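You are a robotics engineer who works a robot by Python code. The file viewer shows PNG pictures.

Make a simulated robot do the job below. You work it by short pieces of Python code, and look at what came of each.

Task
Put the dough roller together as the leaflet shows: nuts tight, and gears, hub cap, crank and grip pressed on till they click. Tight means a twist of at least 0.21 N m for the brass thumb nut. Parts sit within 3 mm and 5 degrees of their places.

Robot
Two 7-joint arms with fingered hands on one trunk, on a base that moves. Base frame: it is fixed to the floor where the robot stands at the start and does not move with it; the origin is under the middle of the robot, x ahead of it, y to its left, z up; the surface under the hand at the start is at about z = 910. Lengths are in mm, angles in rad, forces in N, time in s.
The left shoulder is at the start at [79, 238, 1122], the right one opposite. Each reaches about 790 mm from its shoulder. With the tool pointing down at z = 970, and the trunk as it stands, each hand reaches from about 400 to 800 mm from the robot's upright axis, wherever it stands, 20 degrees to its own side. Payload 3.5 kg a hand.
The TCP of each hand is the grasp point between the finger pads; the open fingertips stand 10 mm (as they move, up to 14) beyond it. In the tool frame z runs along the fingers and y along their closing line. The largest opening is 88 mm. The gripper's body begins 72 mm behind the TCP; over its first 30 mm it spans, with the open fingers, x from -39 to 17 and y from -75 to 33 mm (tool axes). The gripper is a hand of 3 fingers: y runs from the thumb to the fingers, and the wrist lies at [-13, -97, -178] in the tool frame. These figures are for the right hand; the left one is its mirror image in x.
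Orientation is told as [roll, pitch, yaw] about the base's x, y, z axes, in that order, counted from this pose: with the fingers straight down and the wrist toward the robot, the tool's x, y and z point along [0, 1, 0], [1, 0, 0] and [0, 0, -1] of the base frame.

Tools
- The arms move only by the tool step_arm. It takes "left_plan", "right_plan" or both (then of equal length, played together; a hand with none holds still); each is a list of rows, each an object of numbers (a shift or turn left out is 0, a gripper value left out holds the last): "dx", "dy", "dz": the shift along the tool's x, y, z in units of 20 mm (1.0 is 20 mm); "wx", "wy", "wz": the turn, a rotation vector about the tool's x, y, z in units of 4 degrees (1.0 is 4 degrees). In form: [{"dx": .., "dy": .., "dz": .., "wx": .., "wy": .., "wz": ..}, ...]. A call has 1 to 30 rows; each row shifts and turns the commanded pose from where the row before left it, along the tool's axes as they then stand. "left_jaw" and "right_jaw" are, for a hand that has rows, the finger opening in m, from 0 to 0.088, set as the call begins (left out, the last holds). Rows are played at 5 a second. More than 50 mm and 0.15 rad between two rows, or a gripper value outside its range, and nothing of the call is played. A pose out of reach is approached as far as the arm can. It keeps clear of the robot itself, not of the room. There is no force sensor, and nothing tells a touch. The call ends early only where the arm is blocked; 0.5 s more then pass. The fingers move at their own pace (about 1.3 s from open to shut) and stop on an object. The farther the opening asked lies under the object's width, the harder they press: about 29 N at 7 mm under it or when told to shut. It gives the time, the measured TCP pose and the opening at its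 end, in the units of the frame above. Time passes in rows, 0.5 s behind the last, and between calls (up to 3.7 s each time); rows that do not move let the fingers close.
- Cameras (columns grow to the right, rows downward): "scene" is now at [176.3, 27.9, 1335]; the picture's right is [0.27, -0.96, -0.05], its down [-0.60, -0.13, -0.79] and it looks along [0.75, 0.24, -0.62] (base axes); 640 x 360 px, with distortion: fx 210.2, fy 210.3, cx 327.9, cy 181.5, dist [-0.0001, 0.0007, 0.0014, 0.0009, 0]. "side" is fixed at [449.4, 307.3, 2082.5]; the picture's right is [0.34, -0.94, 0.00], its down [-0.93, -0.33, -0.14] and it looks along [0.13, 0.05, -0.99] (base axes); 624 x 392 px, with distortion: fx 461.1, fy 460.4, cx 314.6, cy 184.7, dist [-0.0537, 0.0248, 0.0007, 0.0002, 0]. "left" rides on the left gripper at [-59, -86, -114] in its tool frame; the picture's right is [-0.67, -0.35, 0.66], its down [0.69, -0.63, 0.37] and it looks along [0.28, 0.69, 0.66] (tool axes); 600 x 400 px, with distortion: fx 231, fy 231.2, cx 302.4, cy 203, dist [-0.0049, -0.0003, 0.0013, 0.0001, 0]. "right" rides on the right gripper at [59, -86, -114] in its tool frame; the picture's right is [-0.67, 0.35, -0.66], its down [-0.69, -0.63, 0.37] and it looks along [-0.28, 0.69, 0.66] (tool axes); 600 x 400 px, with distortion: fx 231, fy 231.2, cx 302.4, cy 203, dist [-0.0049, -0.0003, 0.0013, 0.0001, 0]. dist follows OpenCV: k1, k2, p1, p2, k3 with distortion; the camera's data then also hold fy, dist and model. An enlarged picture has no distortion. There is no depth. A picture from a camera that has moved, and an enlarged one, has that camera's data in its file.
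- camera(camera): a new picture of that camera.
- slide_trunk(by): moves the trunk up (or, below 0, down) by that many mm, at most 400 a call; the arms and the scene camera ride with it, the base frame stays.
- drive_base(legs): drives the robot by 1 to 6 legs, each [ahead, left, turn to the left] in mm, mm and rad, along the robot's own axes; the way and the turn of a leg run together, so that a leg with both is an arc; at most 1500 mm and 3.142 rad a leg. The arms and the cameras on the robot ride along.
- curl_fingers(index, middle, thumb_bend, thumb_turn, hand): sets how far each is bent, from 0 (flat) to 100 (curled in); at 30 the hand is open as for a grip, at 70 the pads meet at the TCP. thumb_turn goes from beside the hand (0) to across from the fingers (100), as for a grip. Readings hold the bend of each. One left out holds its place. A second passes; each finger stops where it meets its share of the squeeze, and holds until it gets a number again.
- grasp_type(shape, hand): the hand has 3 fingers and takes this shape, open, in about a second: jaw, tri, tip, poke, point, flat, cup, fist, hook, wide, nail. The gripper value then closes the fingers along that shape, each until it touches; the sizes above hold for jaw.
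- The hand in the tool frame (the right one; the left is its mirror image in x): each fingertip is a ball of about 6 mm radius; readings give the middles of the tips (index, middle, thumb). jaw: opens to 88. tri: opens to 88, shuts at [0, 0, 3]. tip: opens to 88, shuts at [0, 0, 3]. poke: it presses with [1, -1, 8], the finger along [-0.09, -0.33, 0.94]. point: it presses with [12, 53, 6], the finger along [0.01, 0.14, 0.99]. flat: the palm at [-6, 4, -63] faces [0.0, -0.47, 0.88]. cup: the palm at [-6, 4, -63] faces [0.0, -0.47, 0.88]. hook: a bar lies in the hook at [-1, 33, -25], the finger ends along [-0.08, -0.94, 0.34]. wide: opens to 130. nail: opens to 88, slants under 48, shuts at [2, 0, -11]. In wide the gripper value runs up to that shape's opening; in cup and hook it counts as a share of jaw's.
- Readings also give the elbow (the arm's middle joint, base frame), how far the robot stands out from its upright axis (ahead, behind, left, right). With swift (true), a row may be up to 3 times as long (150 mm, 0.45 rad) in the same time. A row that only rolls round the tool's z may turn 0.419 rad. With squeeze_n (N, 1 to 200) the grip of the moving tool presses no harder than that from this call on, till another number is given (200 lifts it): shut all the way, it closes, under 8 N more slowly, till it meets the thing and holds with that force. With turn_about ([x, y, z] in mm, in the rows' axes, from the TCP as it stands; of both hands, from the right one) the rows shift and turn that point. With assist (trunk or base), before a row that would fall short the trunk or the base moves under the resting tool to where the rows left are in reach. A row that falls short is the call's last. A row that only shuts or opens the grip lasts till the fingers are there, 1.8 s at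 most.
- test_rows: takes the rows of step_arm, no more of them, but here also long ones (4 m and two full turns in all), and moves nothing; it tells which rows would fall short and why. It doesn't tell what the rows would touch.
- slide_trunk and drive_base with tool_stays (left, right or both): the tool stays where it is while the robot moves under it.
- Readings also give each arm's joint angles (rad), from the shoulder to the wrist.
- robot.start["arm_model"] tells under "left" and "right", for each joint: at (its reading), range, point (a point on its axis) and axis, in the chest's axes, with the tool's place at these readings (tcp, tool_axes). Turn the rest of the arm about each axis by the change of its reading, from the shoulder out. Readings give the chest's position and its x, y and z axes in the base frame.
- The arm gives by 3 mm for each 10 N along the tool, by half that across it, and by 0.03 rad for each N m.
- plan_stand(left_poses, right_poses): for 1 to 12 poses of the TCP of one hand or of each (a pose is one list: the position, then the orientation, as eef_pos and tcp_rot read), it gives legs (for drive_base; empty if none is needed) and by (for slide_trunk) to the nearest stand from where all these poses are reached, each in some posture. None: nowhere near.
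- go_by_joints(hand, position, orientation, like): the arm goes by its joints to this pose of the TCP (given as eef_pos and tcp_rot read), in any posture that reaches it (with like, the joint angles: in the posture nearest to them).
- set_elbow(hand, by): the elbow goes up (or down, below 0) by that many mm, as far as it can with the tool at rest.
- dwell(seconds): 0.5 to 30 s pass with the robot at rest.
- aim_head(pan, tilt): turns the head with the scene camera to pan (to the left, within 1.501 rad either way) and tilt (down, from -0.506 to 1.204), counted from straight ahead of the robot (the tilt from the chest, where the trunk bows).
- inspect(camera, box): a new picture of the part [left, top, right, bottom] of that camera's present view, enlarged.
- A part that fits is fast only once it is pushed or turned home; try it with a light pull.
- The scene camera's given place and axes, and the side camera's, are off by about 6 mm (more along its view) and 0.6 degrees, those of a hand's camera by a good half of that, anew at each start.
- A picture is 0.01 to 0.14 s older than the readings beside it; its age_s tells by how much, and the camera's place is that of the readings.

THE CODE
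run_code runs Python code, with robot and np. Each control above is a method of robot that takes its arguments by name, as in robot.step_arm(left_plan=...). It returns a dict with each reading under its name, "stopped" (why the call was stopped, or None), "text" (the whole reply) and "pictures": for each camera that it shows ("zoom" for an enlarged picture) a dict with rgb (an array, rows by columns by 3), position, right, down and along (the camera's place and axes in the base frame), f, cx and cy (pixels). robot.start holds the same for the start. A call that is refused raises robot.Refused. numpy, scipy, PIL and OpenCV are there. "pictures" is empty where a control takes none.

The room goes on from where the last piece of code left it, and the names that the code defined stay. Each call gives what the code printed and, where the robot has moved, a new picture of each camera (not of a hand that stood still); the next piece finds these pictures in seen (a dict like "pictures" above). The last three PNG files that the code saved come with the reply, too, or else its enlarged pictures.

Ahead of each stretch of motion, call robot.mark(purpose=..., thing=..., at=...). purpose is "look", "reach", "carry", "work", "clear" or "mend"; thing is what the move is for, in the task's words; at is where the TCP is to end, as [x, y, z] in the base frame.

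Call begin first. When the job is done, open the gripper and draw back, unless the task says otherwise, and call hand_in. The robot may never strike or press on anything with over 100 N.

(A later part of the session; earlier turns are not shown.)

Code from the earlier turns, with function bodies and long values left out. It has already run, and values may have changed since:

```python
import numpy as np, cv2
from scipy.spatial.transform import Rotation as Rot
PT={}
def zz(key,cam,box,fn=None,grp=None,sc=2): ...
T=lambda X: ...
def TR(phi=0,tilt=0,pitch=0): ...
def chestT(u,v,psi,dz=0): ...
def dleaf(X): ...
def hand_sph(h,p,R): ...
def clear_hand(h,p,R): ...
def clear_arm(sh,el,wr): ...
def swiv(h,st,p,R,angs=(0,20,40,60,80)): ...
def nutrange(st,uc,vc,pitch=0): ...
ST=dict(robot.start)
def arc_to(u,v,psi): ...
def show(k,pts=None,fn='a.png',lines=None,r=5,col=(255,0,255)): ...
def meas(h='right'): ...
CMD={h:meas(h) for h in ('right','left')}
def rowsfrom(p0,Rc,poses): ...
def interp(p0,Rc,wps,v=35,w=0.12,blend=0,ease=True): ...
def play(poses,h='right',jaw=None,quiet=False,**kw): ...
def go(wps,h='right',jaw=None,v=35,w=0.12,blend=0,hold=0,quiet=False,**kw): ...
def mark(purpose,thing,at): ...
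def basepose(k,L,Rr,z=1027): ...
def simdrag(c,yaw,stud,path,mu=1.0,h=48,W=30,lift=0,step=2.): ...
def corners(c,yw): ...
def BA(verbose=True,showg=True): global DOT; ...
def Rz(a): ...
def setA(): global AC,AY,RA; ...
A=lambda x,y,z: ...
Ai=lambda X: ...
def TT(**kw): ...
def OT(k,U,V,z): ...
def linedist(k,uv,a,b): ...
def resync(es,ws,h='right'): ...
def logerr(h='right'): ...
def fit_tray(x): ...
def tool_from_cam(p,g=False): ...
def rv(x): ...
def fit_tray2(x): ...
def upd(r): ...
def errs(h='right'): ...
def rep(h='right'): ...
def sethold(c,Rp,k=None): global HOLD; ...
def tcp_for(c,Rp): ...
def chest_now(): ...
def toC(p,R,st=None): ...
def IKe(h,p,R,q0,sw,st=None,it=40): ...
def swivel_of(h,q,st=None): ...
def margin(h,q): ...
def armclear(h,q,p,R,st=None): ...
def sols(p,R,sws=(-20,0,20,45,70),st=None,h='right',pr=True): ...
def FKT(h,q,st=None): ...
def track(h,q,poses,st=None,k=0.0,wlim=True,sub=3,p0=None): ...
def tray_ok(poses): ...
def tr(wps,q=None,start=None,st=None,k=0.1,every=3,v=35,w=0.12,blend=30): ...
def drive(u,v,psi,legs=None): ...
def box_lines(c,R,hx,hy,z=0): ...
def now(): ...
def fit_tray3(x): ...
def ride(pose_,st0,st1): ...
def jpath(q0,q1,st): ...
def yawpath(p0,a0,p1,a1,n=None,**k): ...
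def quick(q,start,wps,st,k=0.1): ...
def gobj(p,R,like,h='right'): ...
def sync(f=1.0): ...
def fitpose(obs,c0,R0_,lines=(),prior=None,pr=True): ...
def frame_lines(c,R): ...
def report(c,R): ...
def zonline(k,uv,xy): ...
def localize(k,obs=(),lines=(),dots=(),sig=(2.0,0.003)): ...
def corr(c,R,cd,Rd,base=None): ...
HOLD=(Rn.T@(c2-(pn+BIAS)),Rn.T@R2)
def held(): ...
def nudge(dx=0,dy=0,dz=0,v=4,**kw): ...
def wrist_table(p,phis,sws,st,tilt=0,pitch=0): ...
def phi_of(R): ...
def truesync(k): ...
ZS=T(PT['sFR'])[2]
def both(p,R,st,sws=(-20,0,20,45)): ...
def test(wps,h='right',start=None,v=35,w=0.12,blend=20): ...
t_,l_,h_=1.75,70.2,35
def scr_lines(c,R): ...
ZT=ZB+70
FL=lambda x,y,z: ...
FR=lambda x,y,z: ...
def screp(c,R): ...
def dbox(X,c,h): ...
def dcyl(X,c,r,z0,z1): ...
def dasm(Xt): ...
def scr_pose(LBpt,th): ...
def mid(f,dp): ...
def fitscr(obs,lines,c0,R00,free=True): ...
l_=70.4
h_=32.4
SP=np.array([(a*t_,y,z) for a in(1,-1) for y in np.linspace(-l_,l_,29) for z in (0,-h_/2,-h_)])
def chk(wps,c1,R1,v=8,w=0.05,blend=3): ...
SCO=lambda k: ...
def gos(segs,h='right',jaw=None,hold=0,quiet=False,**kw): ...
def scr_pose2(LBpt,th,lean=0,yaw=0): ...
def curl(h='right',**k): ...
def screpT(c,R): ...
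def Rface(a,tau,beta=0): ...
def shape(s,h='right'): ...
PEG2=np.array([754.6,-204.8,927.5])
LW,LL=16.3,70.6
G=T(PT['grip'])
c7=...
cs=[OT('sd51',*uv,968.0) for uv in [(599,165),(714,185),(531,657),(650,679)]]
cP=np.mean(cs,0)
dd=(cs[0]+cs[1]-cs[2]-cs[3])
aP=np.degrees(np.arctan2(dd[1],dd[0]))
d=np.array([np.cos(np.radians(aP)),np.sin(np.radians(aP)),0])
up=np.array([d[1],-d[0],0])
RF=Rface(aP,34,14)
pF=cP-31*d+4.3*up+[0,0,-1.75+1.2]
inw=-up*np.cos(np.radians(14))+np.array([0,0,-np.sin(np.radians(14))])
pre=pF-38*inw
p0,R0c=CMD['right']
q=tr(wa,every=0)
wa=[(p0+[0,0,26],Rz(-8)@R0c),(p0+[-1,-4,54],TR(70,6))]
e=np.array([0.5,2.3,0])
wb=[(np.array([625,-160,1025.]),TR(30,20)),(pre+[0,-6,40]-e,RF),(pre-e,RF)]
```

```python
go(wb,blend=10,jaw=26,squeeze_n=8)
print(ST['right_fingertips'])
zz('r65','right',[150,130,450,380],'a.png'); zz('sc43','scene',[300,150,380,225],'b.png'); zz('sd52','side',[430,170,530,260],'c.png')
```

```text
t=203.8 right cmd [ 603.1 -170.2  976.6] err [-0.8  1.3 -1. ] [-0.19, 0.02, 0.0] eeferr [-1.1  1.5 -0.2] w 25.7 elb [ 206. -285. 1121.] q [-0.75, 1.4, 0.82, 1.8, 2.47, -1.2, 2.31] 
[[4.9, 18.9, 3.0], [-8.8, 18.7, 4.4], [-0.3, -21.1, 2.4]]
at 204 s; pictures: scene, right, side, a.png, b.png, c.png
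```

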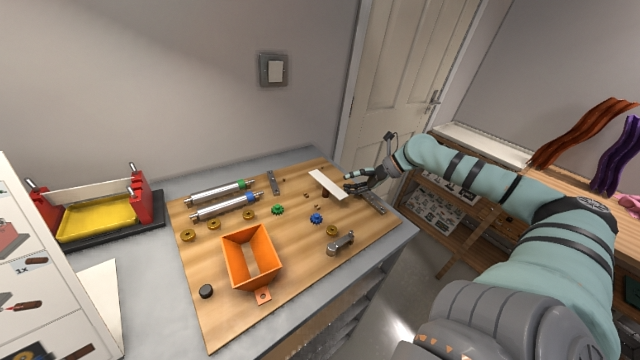

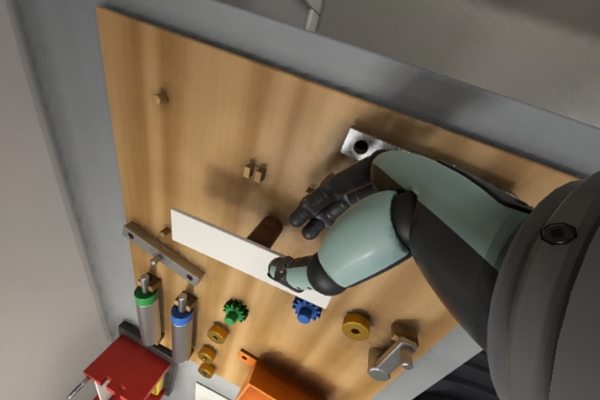

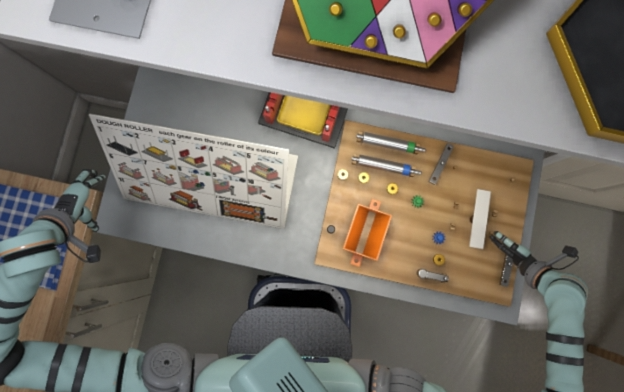

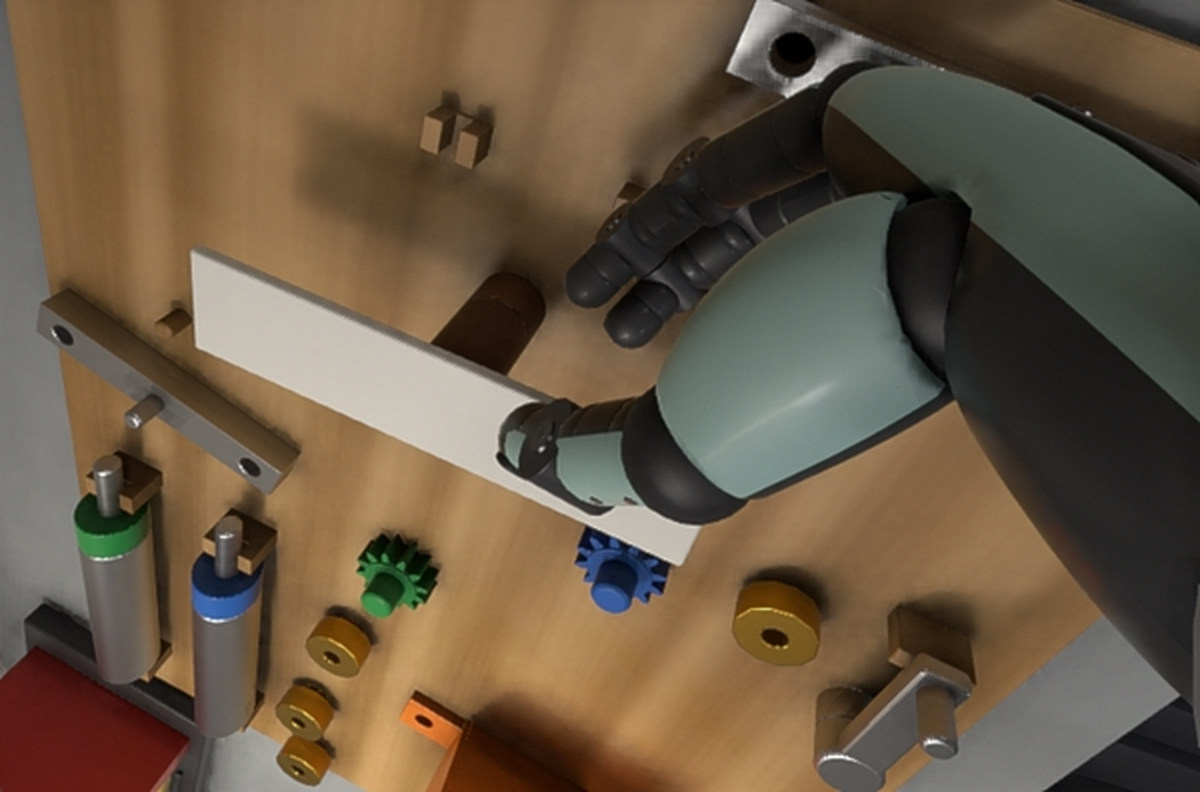

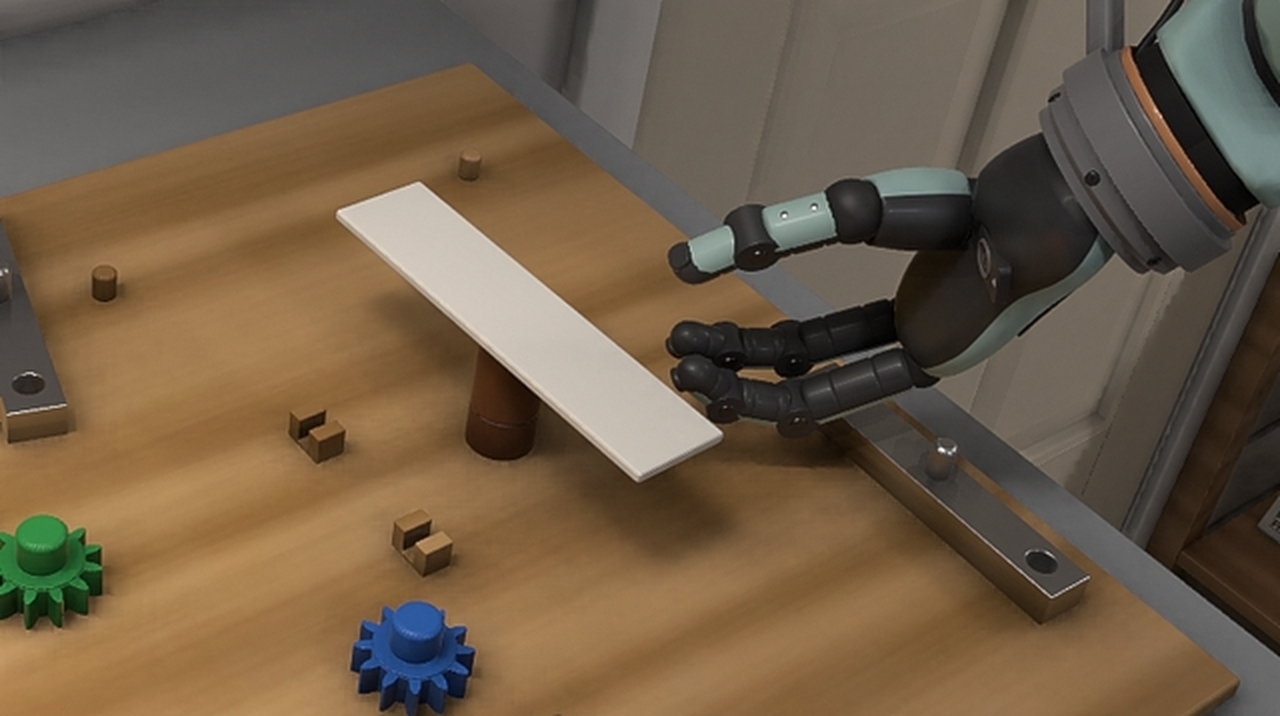

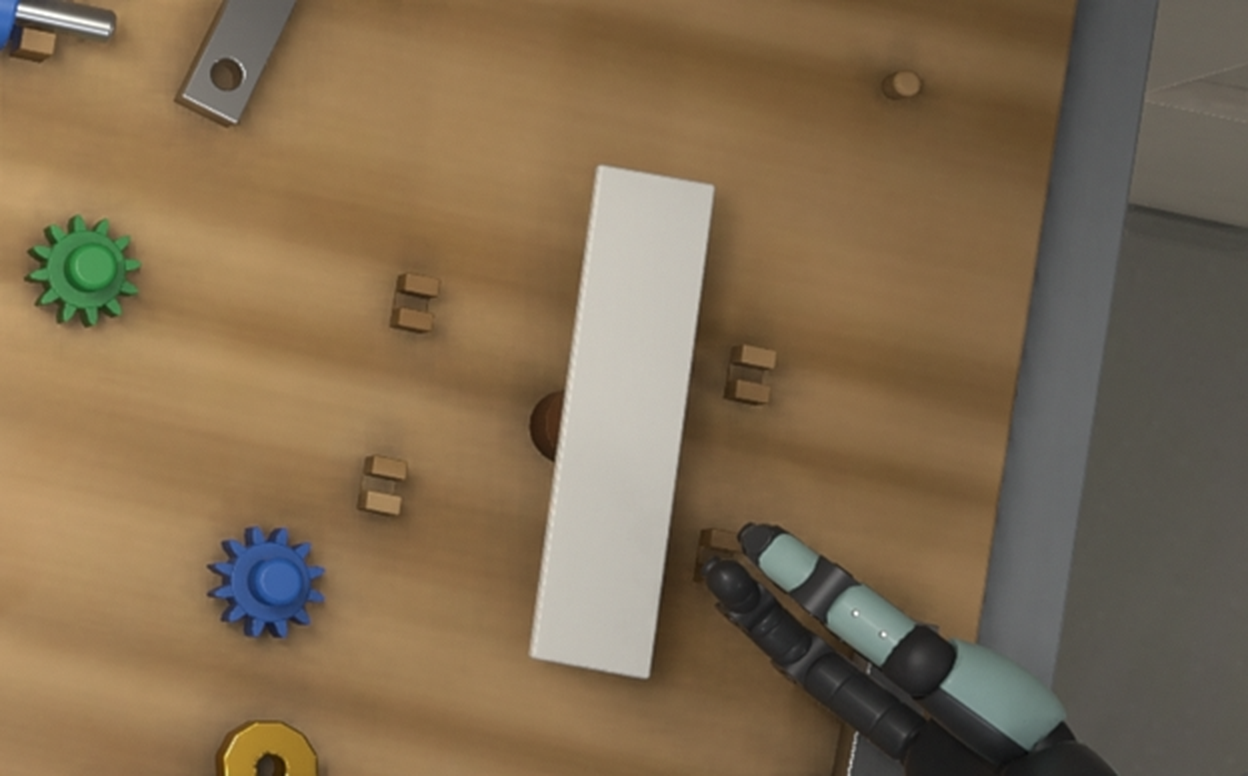

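```python
localize('r65',obs=[('r65',(793,53),T(PT['bBf'])),('r65',(62,335),T(PT['bAf'])),('r65',(248,468),T(PT['bAn'])),('r65',(773,637),T(PT['n4'])),('r65',(610,597),T(PT['gb'])),('r65',(378,603),T(PT['gg'])),('r65',(191,254),cs[1]),('r65',(194,346),cs[0]),('r65',(680,566),cs[2])])
p,R=tool_from_cam('r65',True); e=p-CMD['right'][0]; print(e)
e=e*[1,1,0.6]
go([(pre-e+[0,8,-5],RF),(pF-e+[0,-6,0],RF),(pF-e,RF)],v=9,blend=4,quiet=True)
go([CMD['right']],jaw=1,hold=2,squeeze_n=10); print(ST['right_fingertips'],ST['right_bend'])
zz('r66','right',[150,130,450,380],'a.png'); zz('sc44','scene',[300,150,380,225],'b.png'); zz('sd53','side',[430,170,530,260],'c.png')
```

```text
loc [0.1 1.1 0.1] [0.33, 0.15, 0.04] res [-2.  2. -1.  1.  1. -1.  1. -0. -0.  2. -1.  3. -1. -5.  2.  1.  1. -1.]
[-1.1  3.1 -0.3]
t=207.2 right cmd [ 603.5 -134.1  967.6] err [-1.   0.5 -0.1] [-0.31, 0.04, -0.09] eeferr [-1.7  0.4  0.2] w 0.1 elb [ 211. -284. 1126.] q [-0.76, 1.42, 0.78, 1.92, 2.38, -1.09, 2.37] 
[[3.6, 3.9, 4.4], [-8.3, 2.8, 4.1], [-0.5, -7.5, 3.0]] [70.0, 71.0, 69.0, 100.0]
at 207 s; pictures: scene, right, side, a.png, b.png, c.png
```

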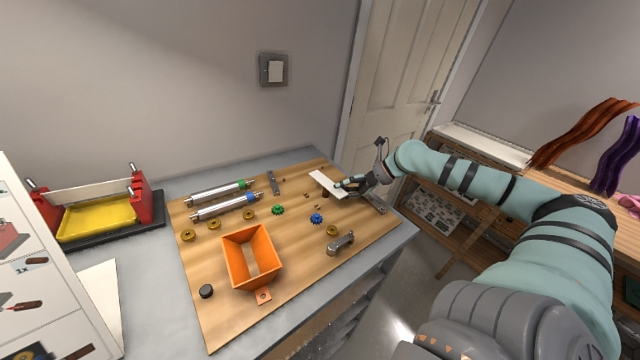

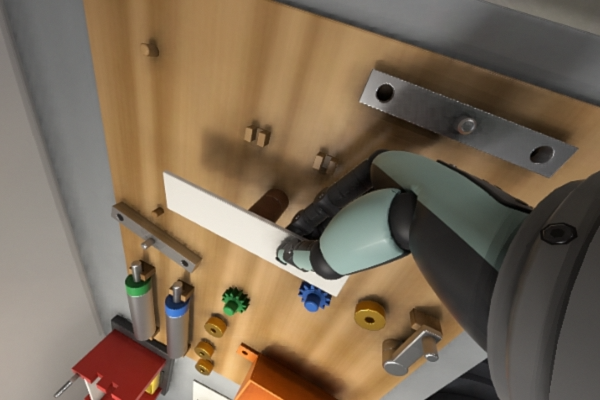

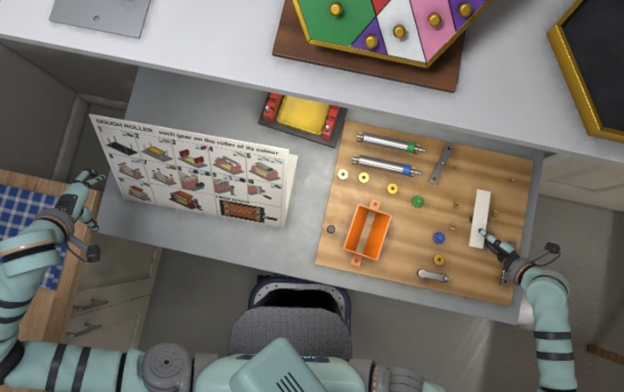

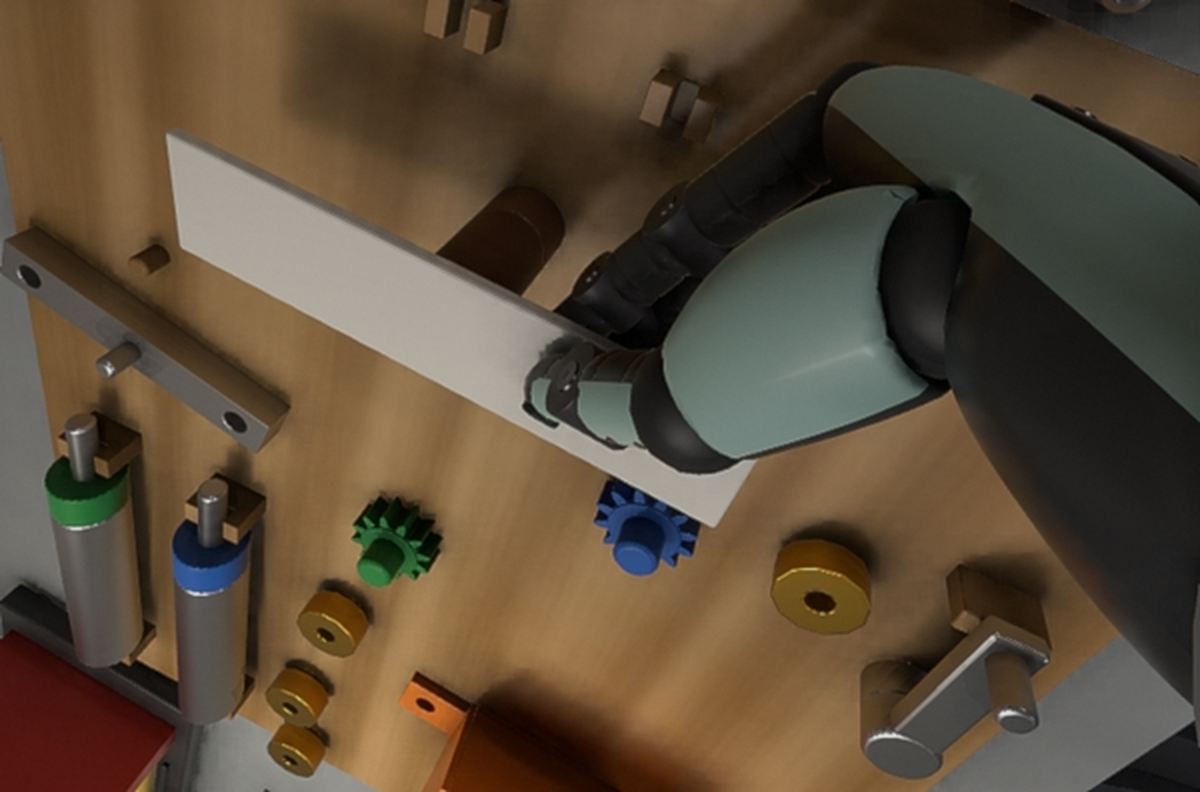

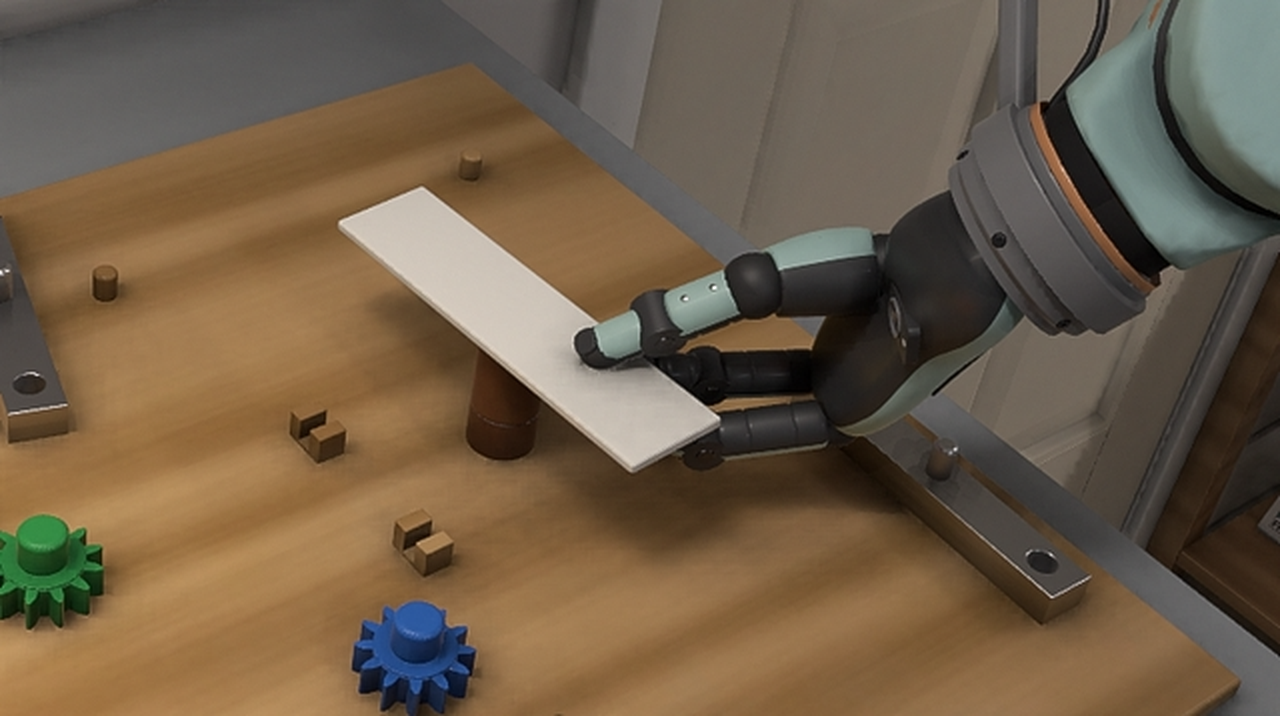

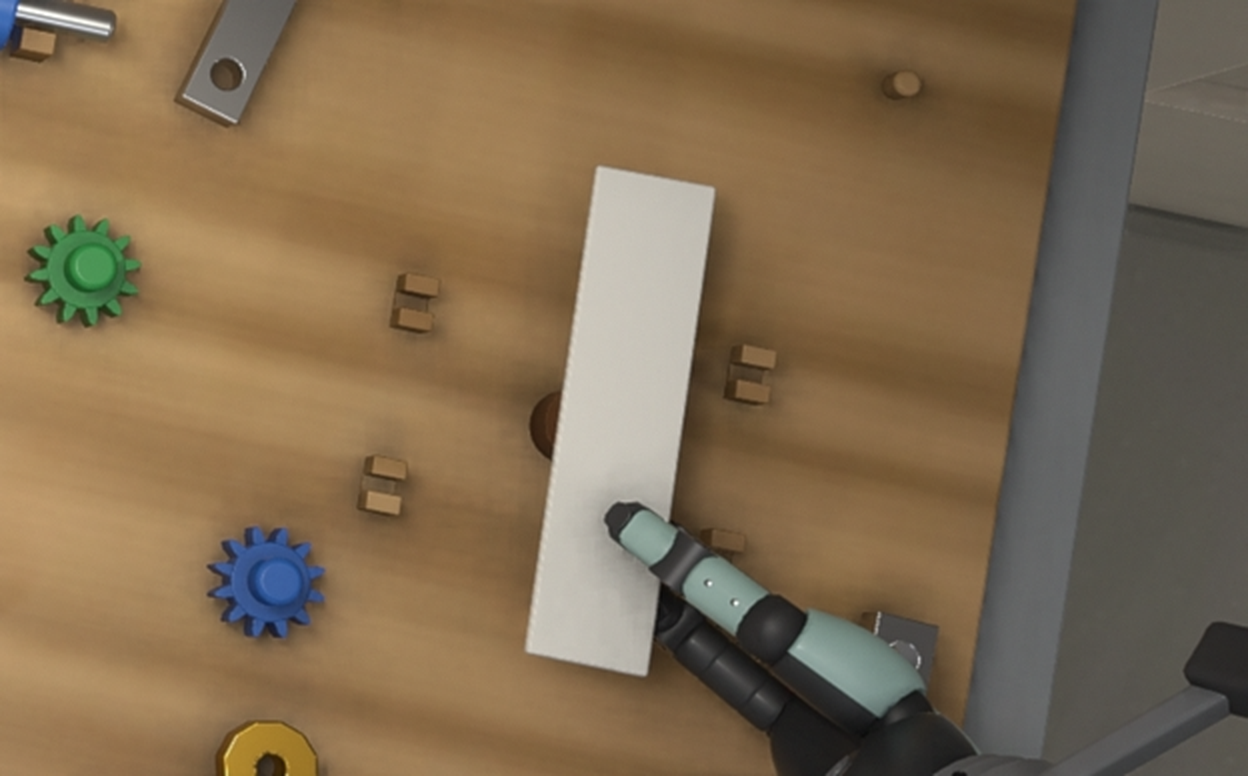

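```python
p0,R0c=CMD['right']
Rpl=np.c_[[0,0,-1.],d,up]  # scraper frame: x far face normal, y long arm, z towards top edge
print(np.linalg.det(Rpl))
c8=cP+up*16.3+[0,0,-0.5]; sethold(c8,Rpl,'r66')
wu=[(p0+[0,0,42],R0c),(np.array([690,-150,1030.]),TR(0,34))]
test(wu,v=20,blend=10)
for p,R in interp(*CMD['right'],wu,v=20,blend=10)[::2]:
    c=p+R@HOLD[0];Rs=R@HOLD[1]; Xs=c+SP@Rs.T; print(p.round(0),Xs[:,2].min().round(0),end=' | ')
go(wu,v=20,blend=10); print(ST['right_fingertips'],ST['right_bend'])
zz('r67','right',[100,130,400,380],'a.png'); zz('sd54','side',[440,160,550,240],'b.png'); zz('sc45','scene',[270,110,390,205],'c.png')
```

```text
1.0
20 rows: every row is in reach | hand clr 192
    k 0.0 e0.00 st0.11 c116 [0.1, 1.5, 0.4, 1.6, 2.3, -1.3, 0.7]
    k 0.1 e0.00 st0.11 c59 [0.2, 1.3, 0.5, 1.6, 2.1, -1.6, 0.8]
    k 0.3 e0.00 st0.11 c52 [0.2, 1.3, 0.5, 1.6, 2.1, -1.6, 0.8]
[ 604. -134.  977.] 975.0 | [ 605. -134. 1009.] 1007.0 | [ 615. -136. 1012.] 1002.0 | [ 626. -138. 1015.] 998.0 | [ 636. -140. 1017.] 996.0 | [ 646. -142. 1020.] 994.0 | [ 657. -144. 1022.] 994.0 | [ 667. -146. 1025.] 996.0 | [ 677. -148. 1027.] 1000.0 | [ 687. -150. 1029.] 1006.0 | t=211.7 right cmd [ 690. -150. 1030.] err [-0.9  1.3 -0.4] [-0.01, -0.24, -0.0] eeferr [-2.6  1.  -0.7] w 0.1 elb [ 311. -274. 1094.] q [0.04, 1.47, 0.42, 1.57, 2.24, -1.3, 0.67] 
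[[3.6, 3.9, 4.4], [-8.3, 1.9, 4.0], [0.0, -7.8, 1.7]] [70.0, 71.0, 68.0, 100.0]
at 212 s; pictures: scene, right, side, a.png, b.png, c.png
```

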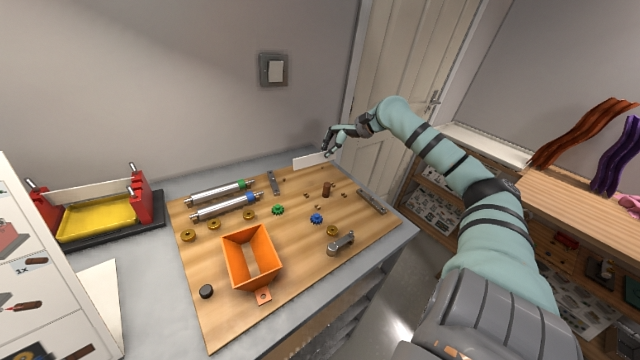

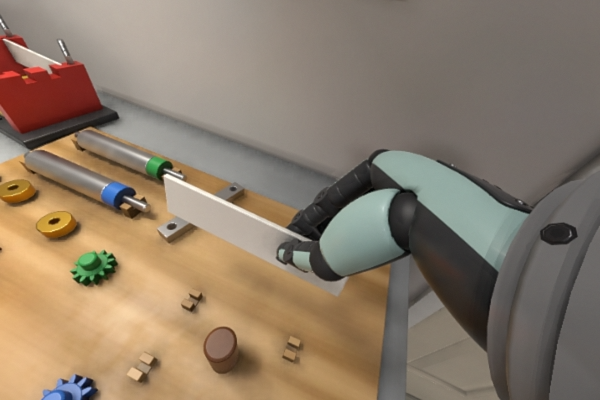

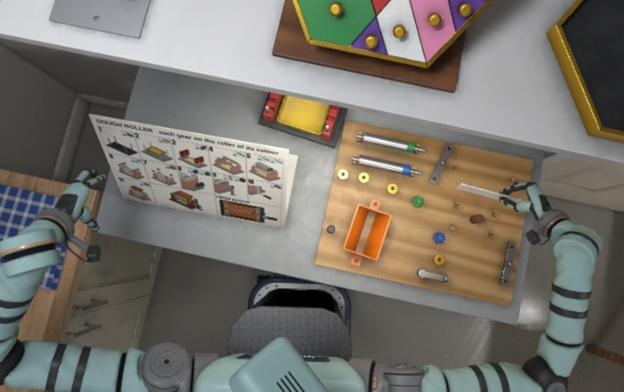

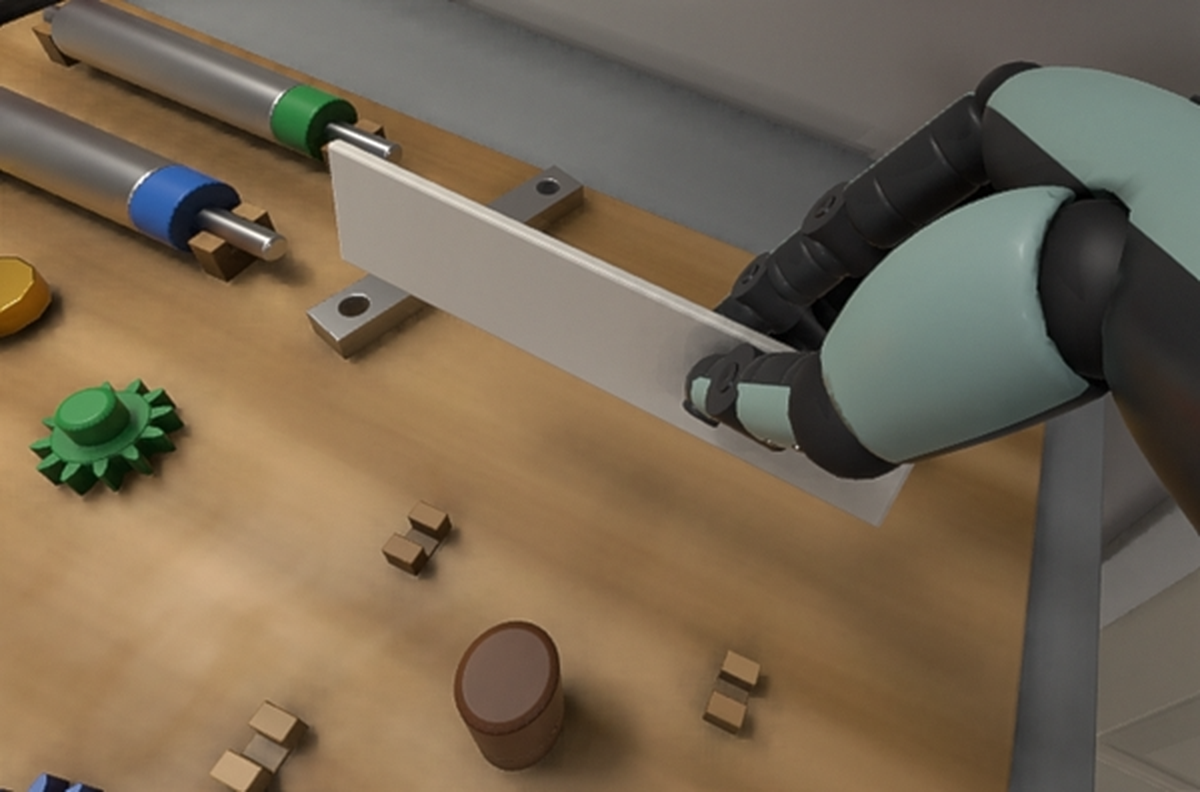

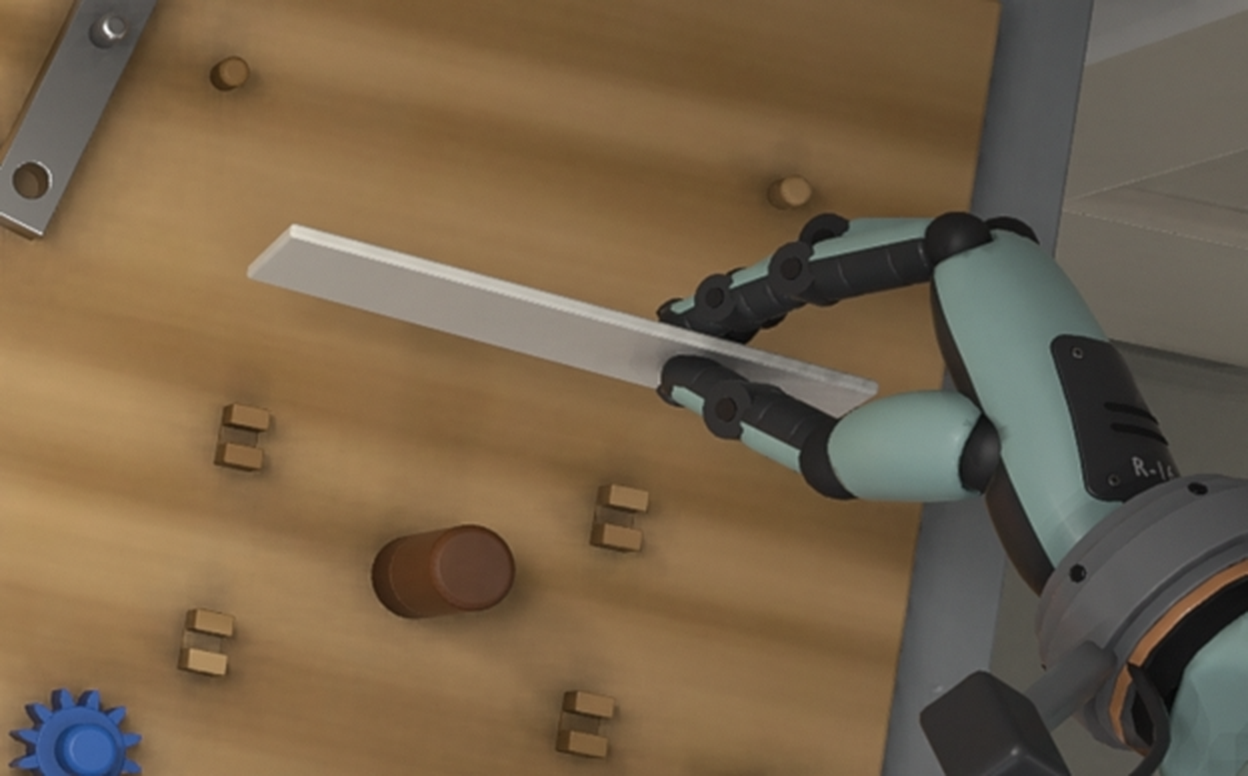

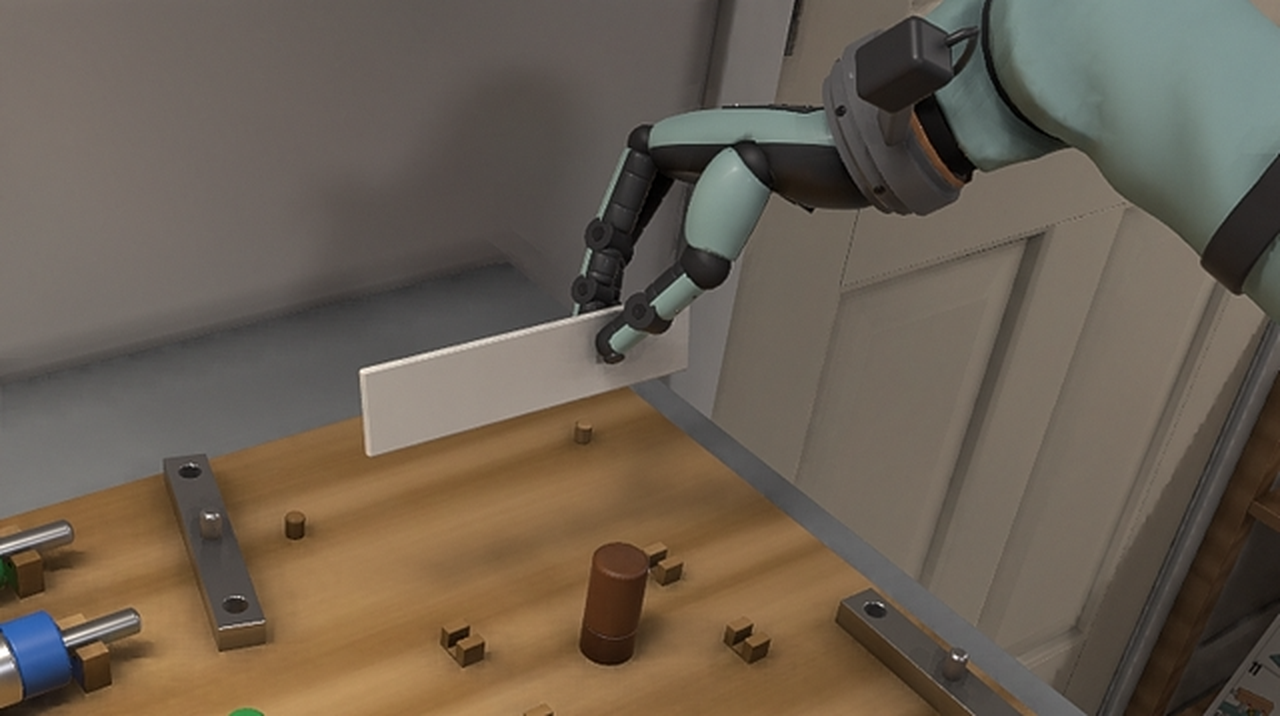

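```python
localize('r67',obs=[('r67',(548,186),T(PT['bAf'])),('r67',(353,305),T(PT['bAn'])),('r67',(509,675),G),('r67',(88,406),T(PT['gg']))],dots=[('sd54',(937,690))])
localize('sc45',obs=[('sc45',(190,470),T(PT['bAf'])),('sc45',(236,604),T(PT['bAn'])),('sc45',(619,561),G),('sc45',(874,609),T(PT['bBf'])),('sc45',(584,427),PEG2)])
c1,R1=fitpose([('r67',(328,147),(-t_,l_,0)),('r67',(336,140),(t_,l_,0)),('r67',(342,259),(-t_,l_,-h_)),('r67',(879,526),(-t_,-l_,-h_)),('sd54',(294,224),(t_,l_,0)),('sd54',(292,238),(-t_,l_,0)),('sd54',(879,382),(t_,-l_,0)),('sd54',(875,394),(-t_,-l_,0)),('sd54',(248,276),(-t_,l_,-h_)),('sc45',(365,376),(-t_,l_,0)),('sc45',(371,458),(-t_,l_,-h_)),('sc45',(687,368),(-t_,-l_,-h_))],np.array([690,-120,1042.]),np.eye(3),
 lines=[('r67',(700,304),(t_,l_,0),(t_,-l_,0))])
screpT(c1,R1)
sethold(c1,R1,'r67'); print(HOLD[0], tool_from_cam('r67',True)[0]-CMD['right'][0])
for lean in (0,2,4):
  for th in (2,0):
    cd,Rd=scr_pose2((-33,69.6,ZT+8),th,lean); pf,Rf=tcp_for(cd,Rd); print(lean,th,Ai(pf),np.degrees(Rot.from_matrix(RA.T@Rf@TR(0,36).T).as_rotvec()),clear_hand('right',pf,Rf))
```

```text
loc [-0.6  0.4  0.1] [-0.14, 0.11, 0.07] res [ 1.  1.  4. -0.  1. -1. -4.  2.  1.  0.]
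loc [-1.4  0.4  1. ] [-0.01, 0.01, 0.05] res [-0.  1. -1.  0.  2. -1. -0.  1. -0. -1.]
fit [ 689.8 -116.6 1038.1] [-1.06, 10.06, -3.58] sd [0.11, 0.1, 0.17, 0.14, 0.31, 0.09] res [-2. -0.  4.  1.  1.  1. -2. -2. -1.  1. -1.  0. -1. -0.  1.  1. -0.  2. -0. -3. -0. -2. -0. -1. -1.]
  yaw -3.5 left end up -1.4 lean 10.0 {'LB': [688.4, -46.8, 1004.6], 'LT': [694.0, -46.4, 1036.5], 'RB': [679.8, -187.3, 1007.9], 'RT': [685.5, -186.9, 1039.8]}
[31.3  1.5 10.6] [-1.7  1.5 -0.5]
0 2 [ -30.9  -31.6 1032.4] [ -3.1 -10.2   3.6] 10.677550876109486
0 0 [ -30.9  -32.5 1028.8] [ -1.1 -10.3   3.5] 15.858487621046464
2 2 [ -30.   -31.6 1032.3] [-3.  -8.2  3.7] 12.37672641542255
2 0 [ -30.1  -32.5 1028.7] [-1.  -8.3  3.5] 17.437080598392356
4 2 [ -29.1  -31.6 1032.1] [-2.9 -6.2  3.7] 14.312763016980504
4 0 [ -29.3  -32.5 1028.6] [-1.  -6.3  3.5] 19.22291489155902
at 212 s; pictures: none, as the robot has not moved
```

```python
cd,Rd=scr_pose2((-32.5,69.8,ZT+10),0.5,2.5); pf,Rf=tcp_for(cd,Rd)
eA=np.array([1.0,1.8,-0.5])
w3=[(np.array([770,-110,1022.]),TR(0,35)),(np.array([795,20,1022.]),Rf),(A(-6,-215,1046),Rf),(A(-6,-50,1046),Rf),(A(-18,-36,1041),Rf),(pf-eA,Rf)]
test(w3,blend=15)
for p,R in interp(*CMD['right'],w3,blend=15)[6:]:
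    c=p+R@HOLD[0];Rs=R@HOLD[1]; fr,st=dasm(c+SP@Rs.T); X,r=hand_sph('right',p,R); f2,s2=dasm(X)
    print(p.round(0),'scr',fr.min().round(1),st.min().round(1),'hand',(np.minimum(f2,s2)-r).min().round(0),round(clear_hand('right',p,R)))
mark('carry','scraper',pf-[0,0,35])
gos([(w3[:4],35,0.12,15),(w3[4:],12,0.1,6)]); print(ST['right_fingertips'],ST['right_bend'])
zz('r68','right',[80,110,400,380],'a.png'); zz('sd55','side',[255,85,345,145],'b.png'); zz('sc46','scene',[15,130,165,230],'c.png')
```

```text
17 rows: every row is in reach | hand clr 17
    k 0.0 e0.00 st0.24 c17 [1.3, 0.7, -0.8, 1.6, 1.1, -1.4, 1.8]
    k 0.1 e0.00 st0.23 c17 [1.3, 0.7, -0.7, 1.6, 1.1, -1.4, 1.8]
    k 0.3 e0.00 st0.23 c17 [1.3, 0.6, -0.7, 1.6, 1.1, -1.4, 1.8]
[ 794.   19. 1023.] scr 148.4 156.3 hand 254.0 92
[ 793.   52. 1028.] scr 115.6 125.5 hand 222.0 93
[ 790.   85. 1035.] scr 83.6 96.5 hand 192.0 96
[ 788.  119. 1042.] scr 53.6 65.6 hand 161.0 98
[ 788.  152. 1046.] scr 29.3 38.0 hand 129.0 98
[ 792.  186. 1046.] scr 24.3 29.2 hand 96.0 95
[ 795.  220. 1046.] scr 24.6 29.2 hand 64.0 91
[ 799.  254. 1046.] scr 25.0 29.2 hand 36.0 86
[ 802.  287. 1046.] scr 25.3 29.2 hand 21.0 55
[ 794.  316. 1040.] scr 19.1 17.8 hand 20.0 26
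[ 782.  322. 1032.] scr 10.4 5.2 hand 20.0 17
t=216.9 right cmd [ 781.8  322.4 1032.1] err [-0.4  1.7  0.1] [0.1, -0.11, -0.01] eeferr [-1.2  2.4 -1.6] w 0.1 elb [ 540.  -27. 1059.] q [1.32, 0.68, -0.73, 1.61, 1.1, -1.41, 1.83] 
[[3.6, 3.9, 4.4], [-9.3, 2.7, 4.0], [0.0, -7.8, 1.7]] [70.0, 71.0, 68.0, 100.0]
at 217 s; pictures: scene, right, side, a.png, b.png, c.png
```

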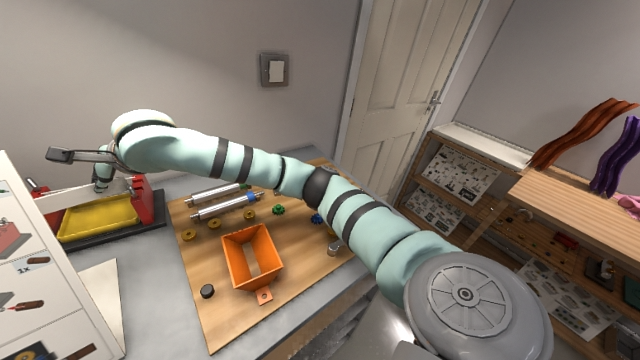

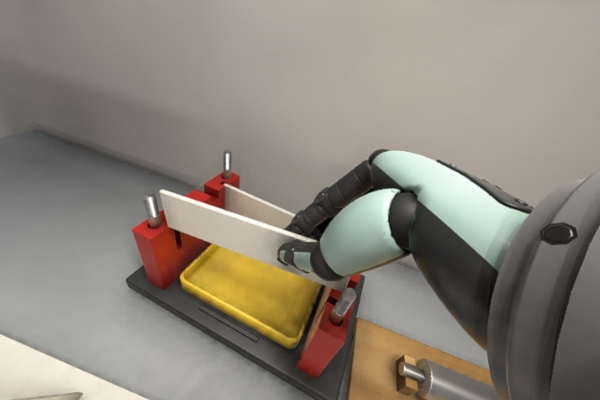

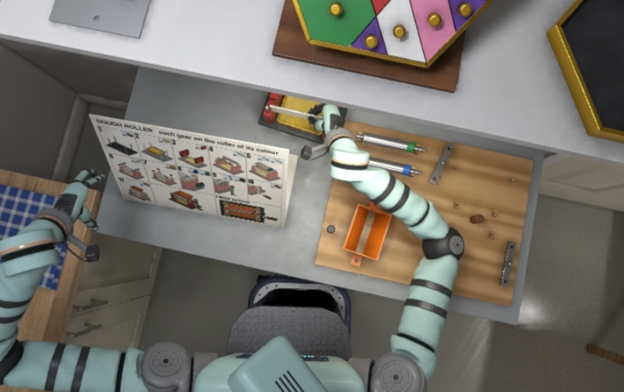

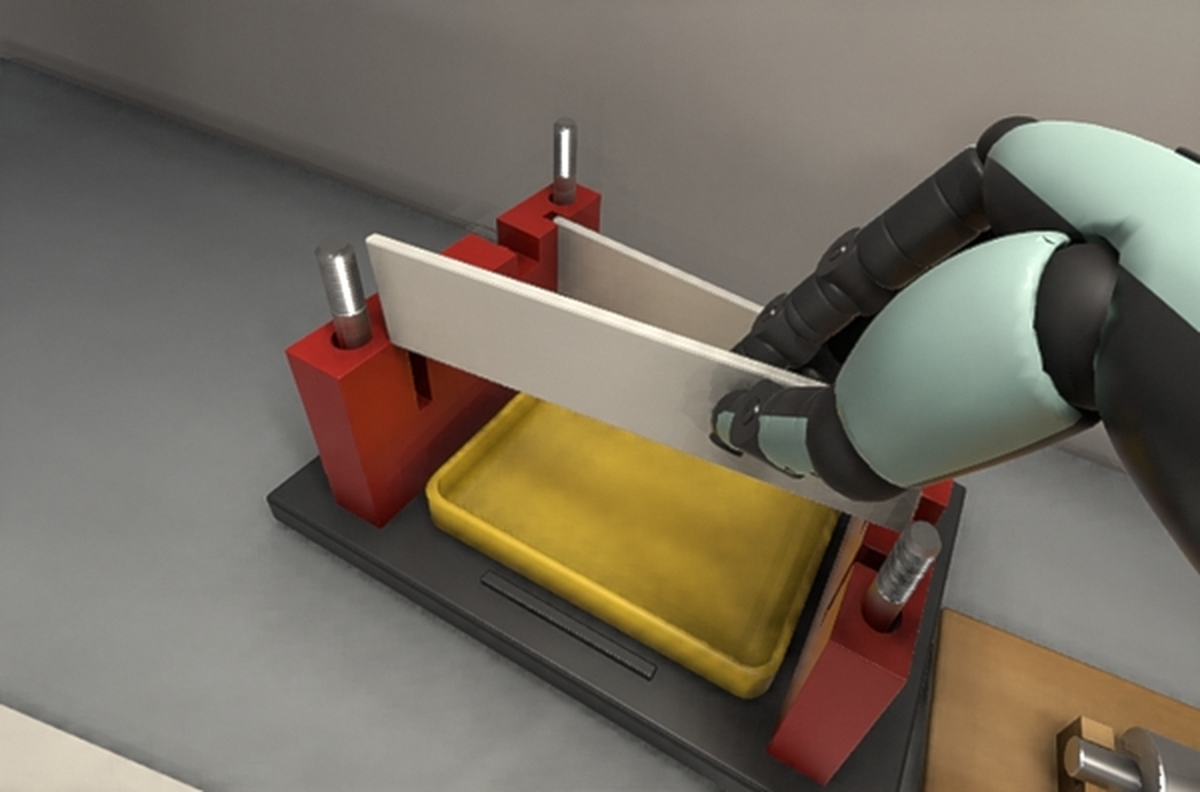

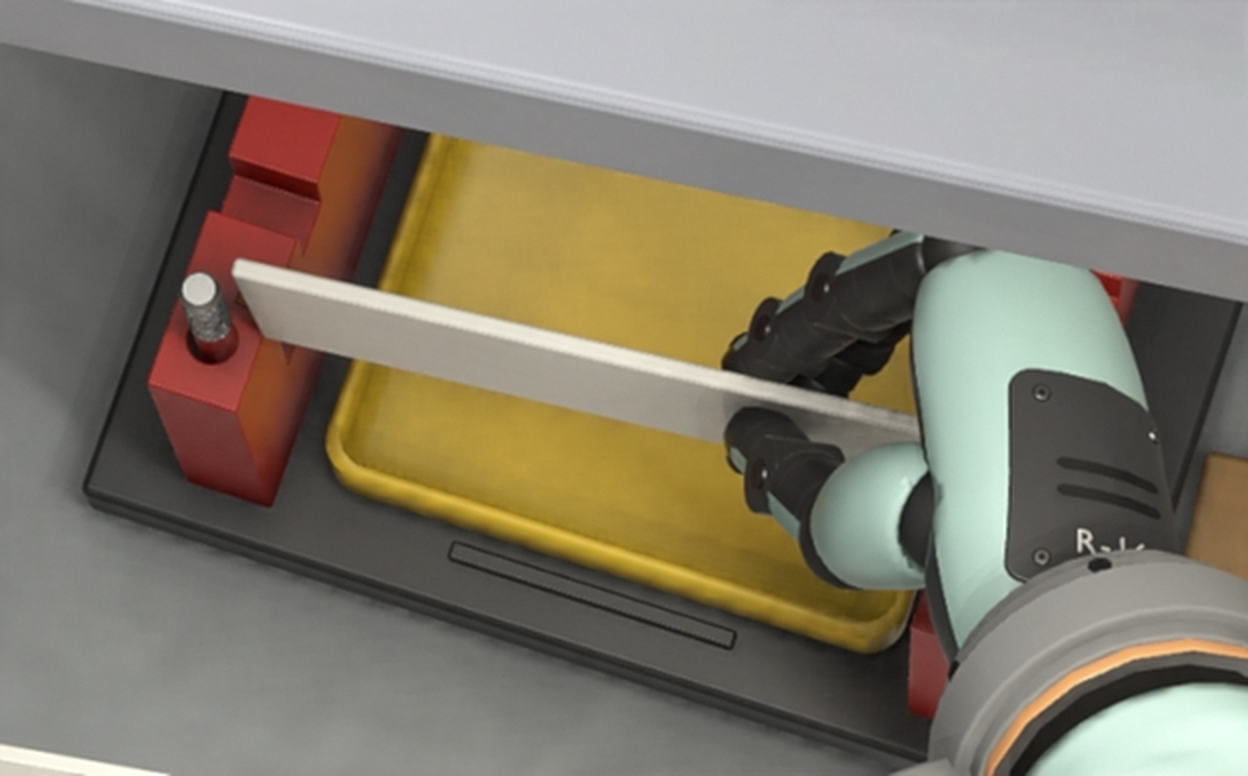

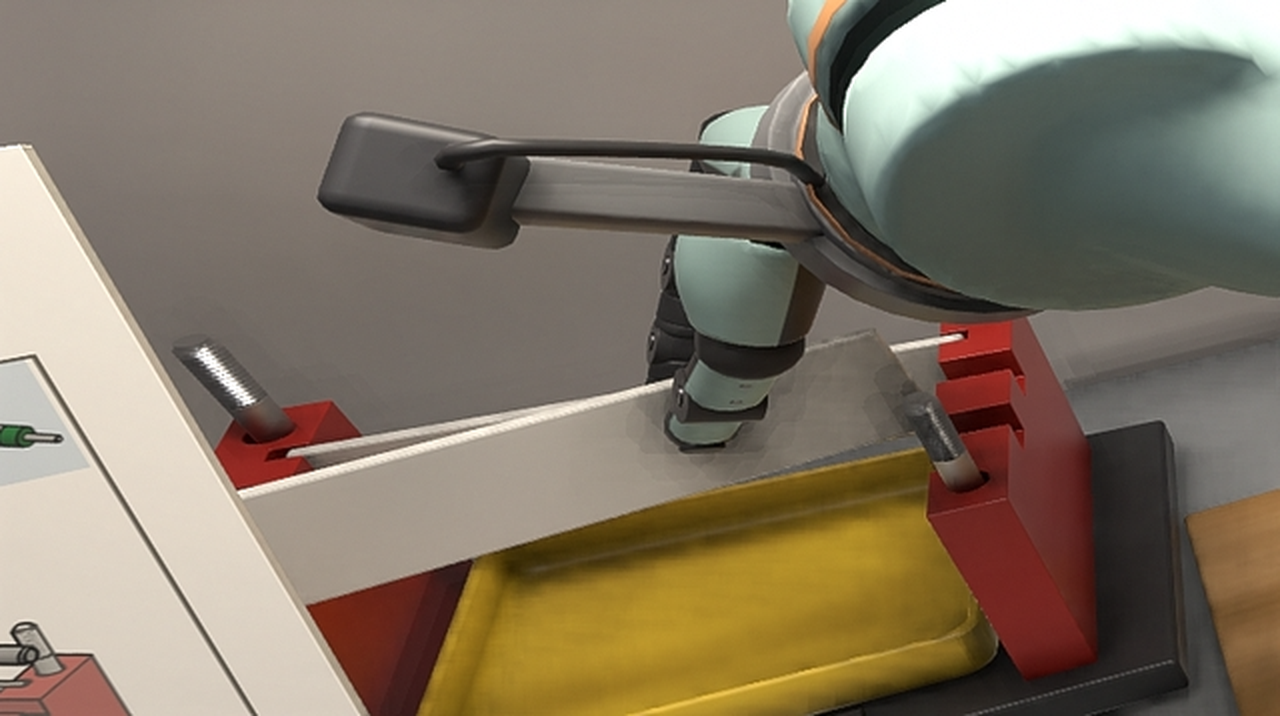

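```python
localize('r68',obs=[('r68',(286,350),FL(-55.5,8.8,0)),('r68',(337,378),FL(-55.5,-8.8,0)),('r68',(381,528),FL(-55.5,-8.8,-70)),('r68',(601,195),FL(55.5,-8.8,0)),('r68',(497,218),FL(20.05,8.8,0)),('r68',(539,238),FL(20.05,-8.8,0)),('r68',(334,249),A(-44,75,ZS)),('r68',(565,123),A(44,75,ZS)),('r68',(923,539),A(-44,-75,ZS)),('r68',(905,679),FR(-55.5,-8.8,0)),('r68',(828,638),FR(-55.5,8.8,0)),('r68',(823,786),FR(-55.5,-8.8,-70)),('r68',(768,750),FR(-55.5,8.8,-70))])
localize('sc46',obs=[('sc46',(916,399),A(-44,-75,ZS)),('sc46',(1005,499),FR(-55.5,-8.8,0)),('sc46',(927,516),FR(-55.5,8.8,0)),('sc46',(1096,659),FR(-55.5,-8.8,-70)),('sc46',(192,344),A(44,75,ZS)),('sc46',(330,400),FL(55.5,-8.8,0))])
c2,R2=fitpose([('r68',(366,239),(-t_,l_,0)),('r68',(375,233),(t_,l_,0)),('r68',(391,343),(-t_,l_,-h_)),('r68',(903,535),(-t_,-l_,-h_)),('sd55',(236,258),(t_,l_,0)),('sd55',(233,272),(-t_,l_,0)),('sd55',(265,337),(-t_,l_,-h_)),('sc46',(873,332),(-t_,-l_,0))],cd,Rd,
 lines=[('r68',(700,341),(t_,l_,0),(t_,-l_,0)),('sd55',(720,369),(t_,l_,0),(t_,-l_,0)),('sd55',(915,415),(t_,l_,0),(t_,-l_,0)),('sd55',(700,438),(-t_,l_,-h_),(-t_,-l_,-h_)),('sc46',(310,605),(-t_,l_,-h_),(-t_,-l_,-h_)),('sc46',(700,492),(-t_,l_,-h_),(-t_,-l_,-h_)),('sc46',(248,500),(-t_,l_,0),(-t_,-l_,0))])
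screp(c2,R2); print(Ai(tool_from_cam('r68',True)[0]))
H0=HOLD; sethold(c2,R2,'r68'); print(np.degrees(Rot.from_matrix(H0[1].T@HOLD[1]).as_rotvec()))
zz('r69','right',[260,205,340,285],'a.png')
```

```text
loc [ 0.4  0.1 -1.4] [-0.0, -0.02, 0.06] res [-1. -0.  2.  1.  1.  2.  1. -1. -0.  0.  1.  0. -2. -2.  0.  1.  0. -0.  0.  1.  0.  0.  0. -2. -3.  0.]
loc [-0.1  0.4  0.6] [0.08, 0.03, -0.04] res [ 2.  2.  0. -2. -3. -1.  0.  2. -1. -0.  1.  0.]
fit [ 781.1  356.3 1036.8] [-5.33, 0.05, 3.02] sd [0.11, 0.1, 0.15, 0.12, 0.24, 0.09] res [-2.  2.  0.  1. -0.  1.  1.  1.  2. -2. -0.  2. -0. -1. -1.  1. -2.  1.  1. -0.  0. -0.  3.]
  rot in A [-5.87, 1.97, 2.92] {'LB': [-39.2, 66.3, 997.4], 'LT': [-38.2, 69.6, 1029.7], 'RB': [-31.8, -73.6, 1011.7], 'RT': [-30.8, -70.3, 1043.9]}
[ -30.3  -32.1 1030.9]
[-5.5 -0.4  2.7]
at 217 s; pictures: a.png
```

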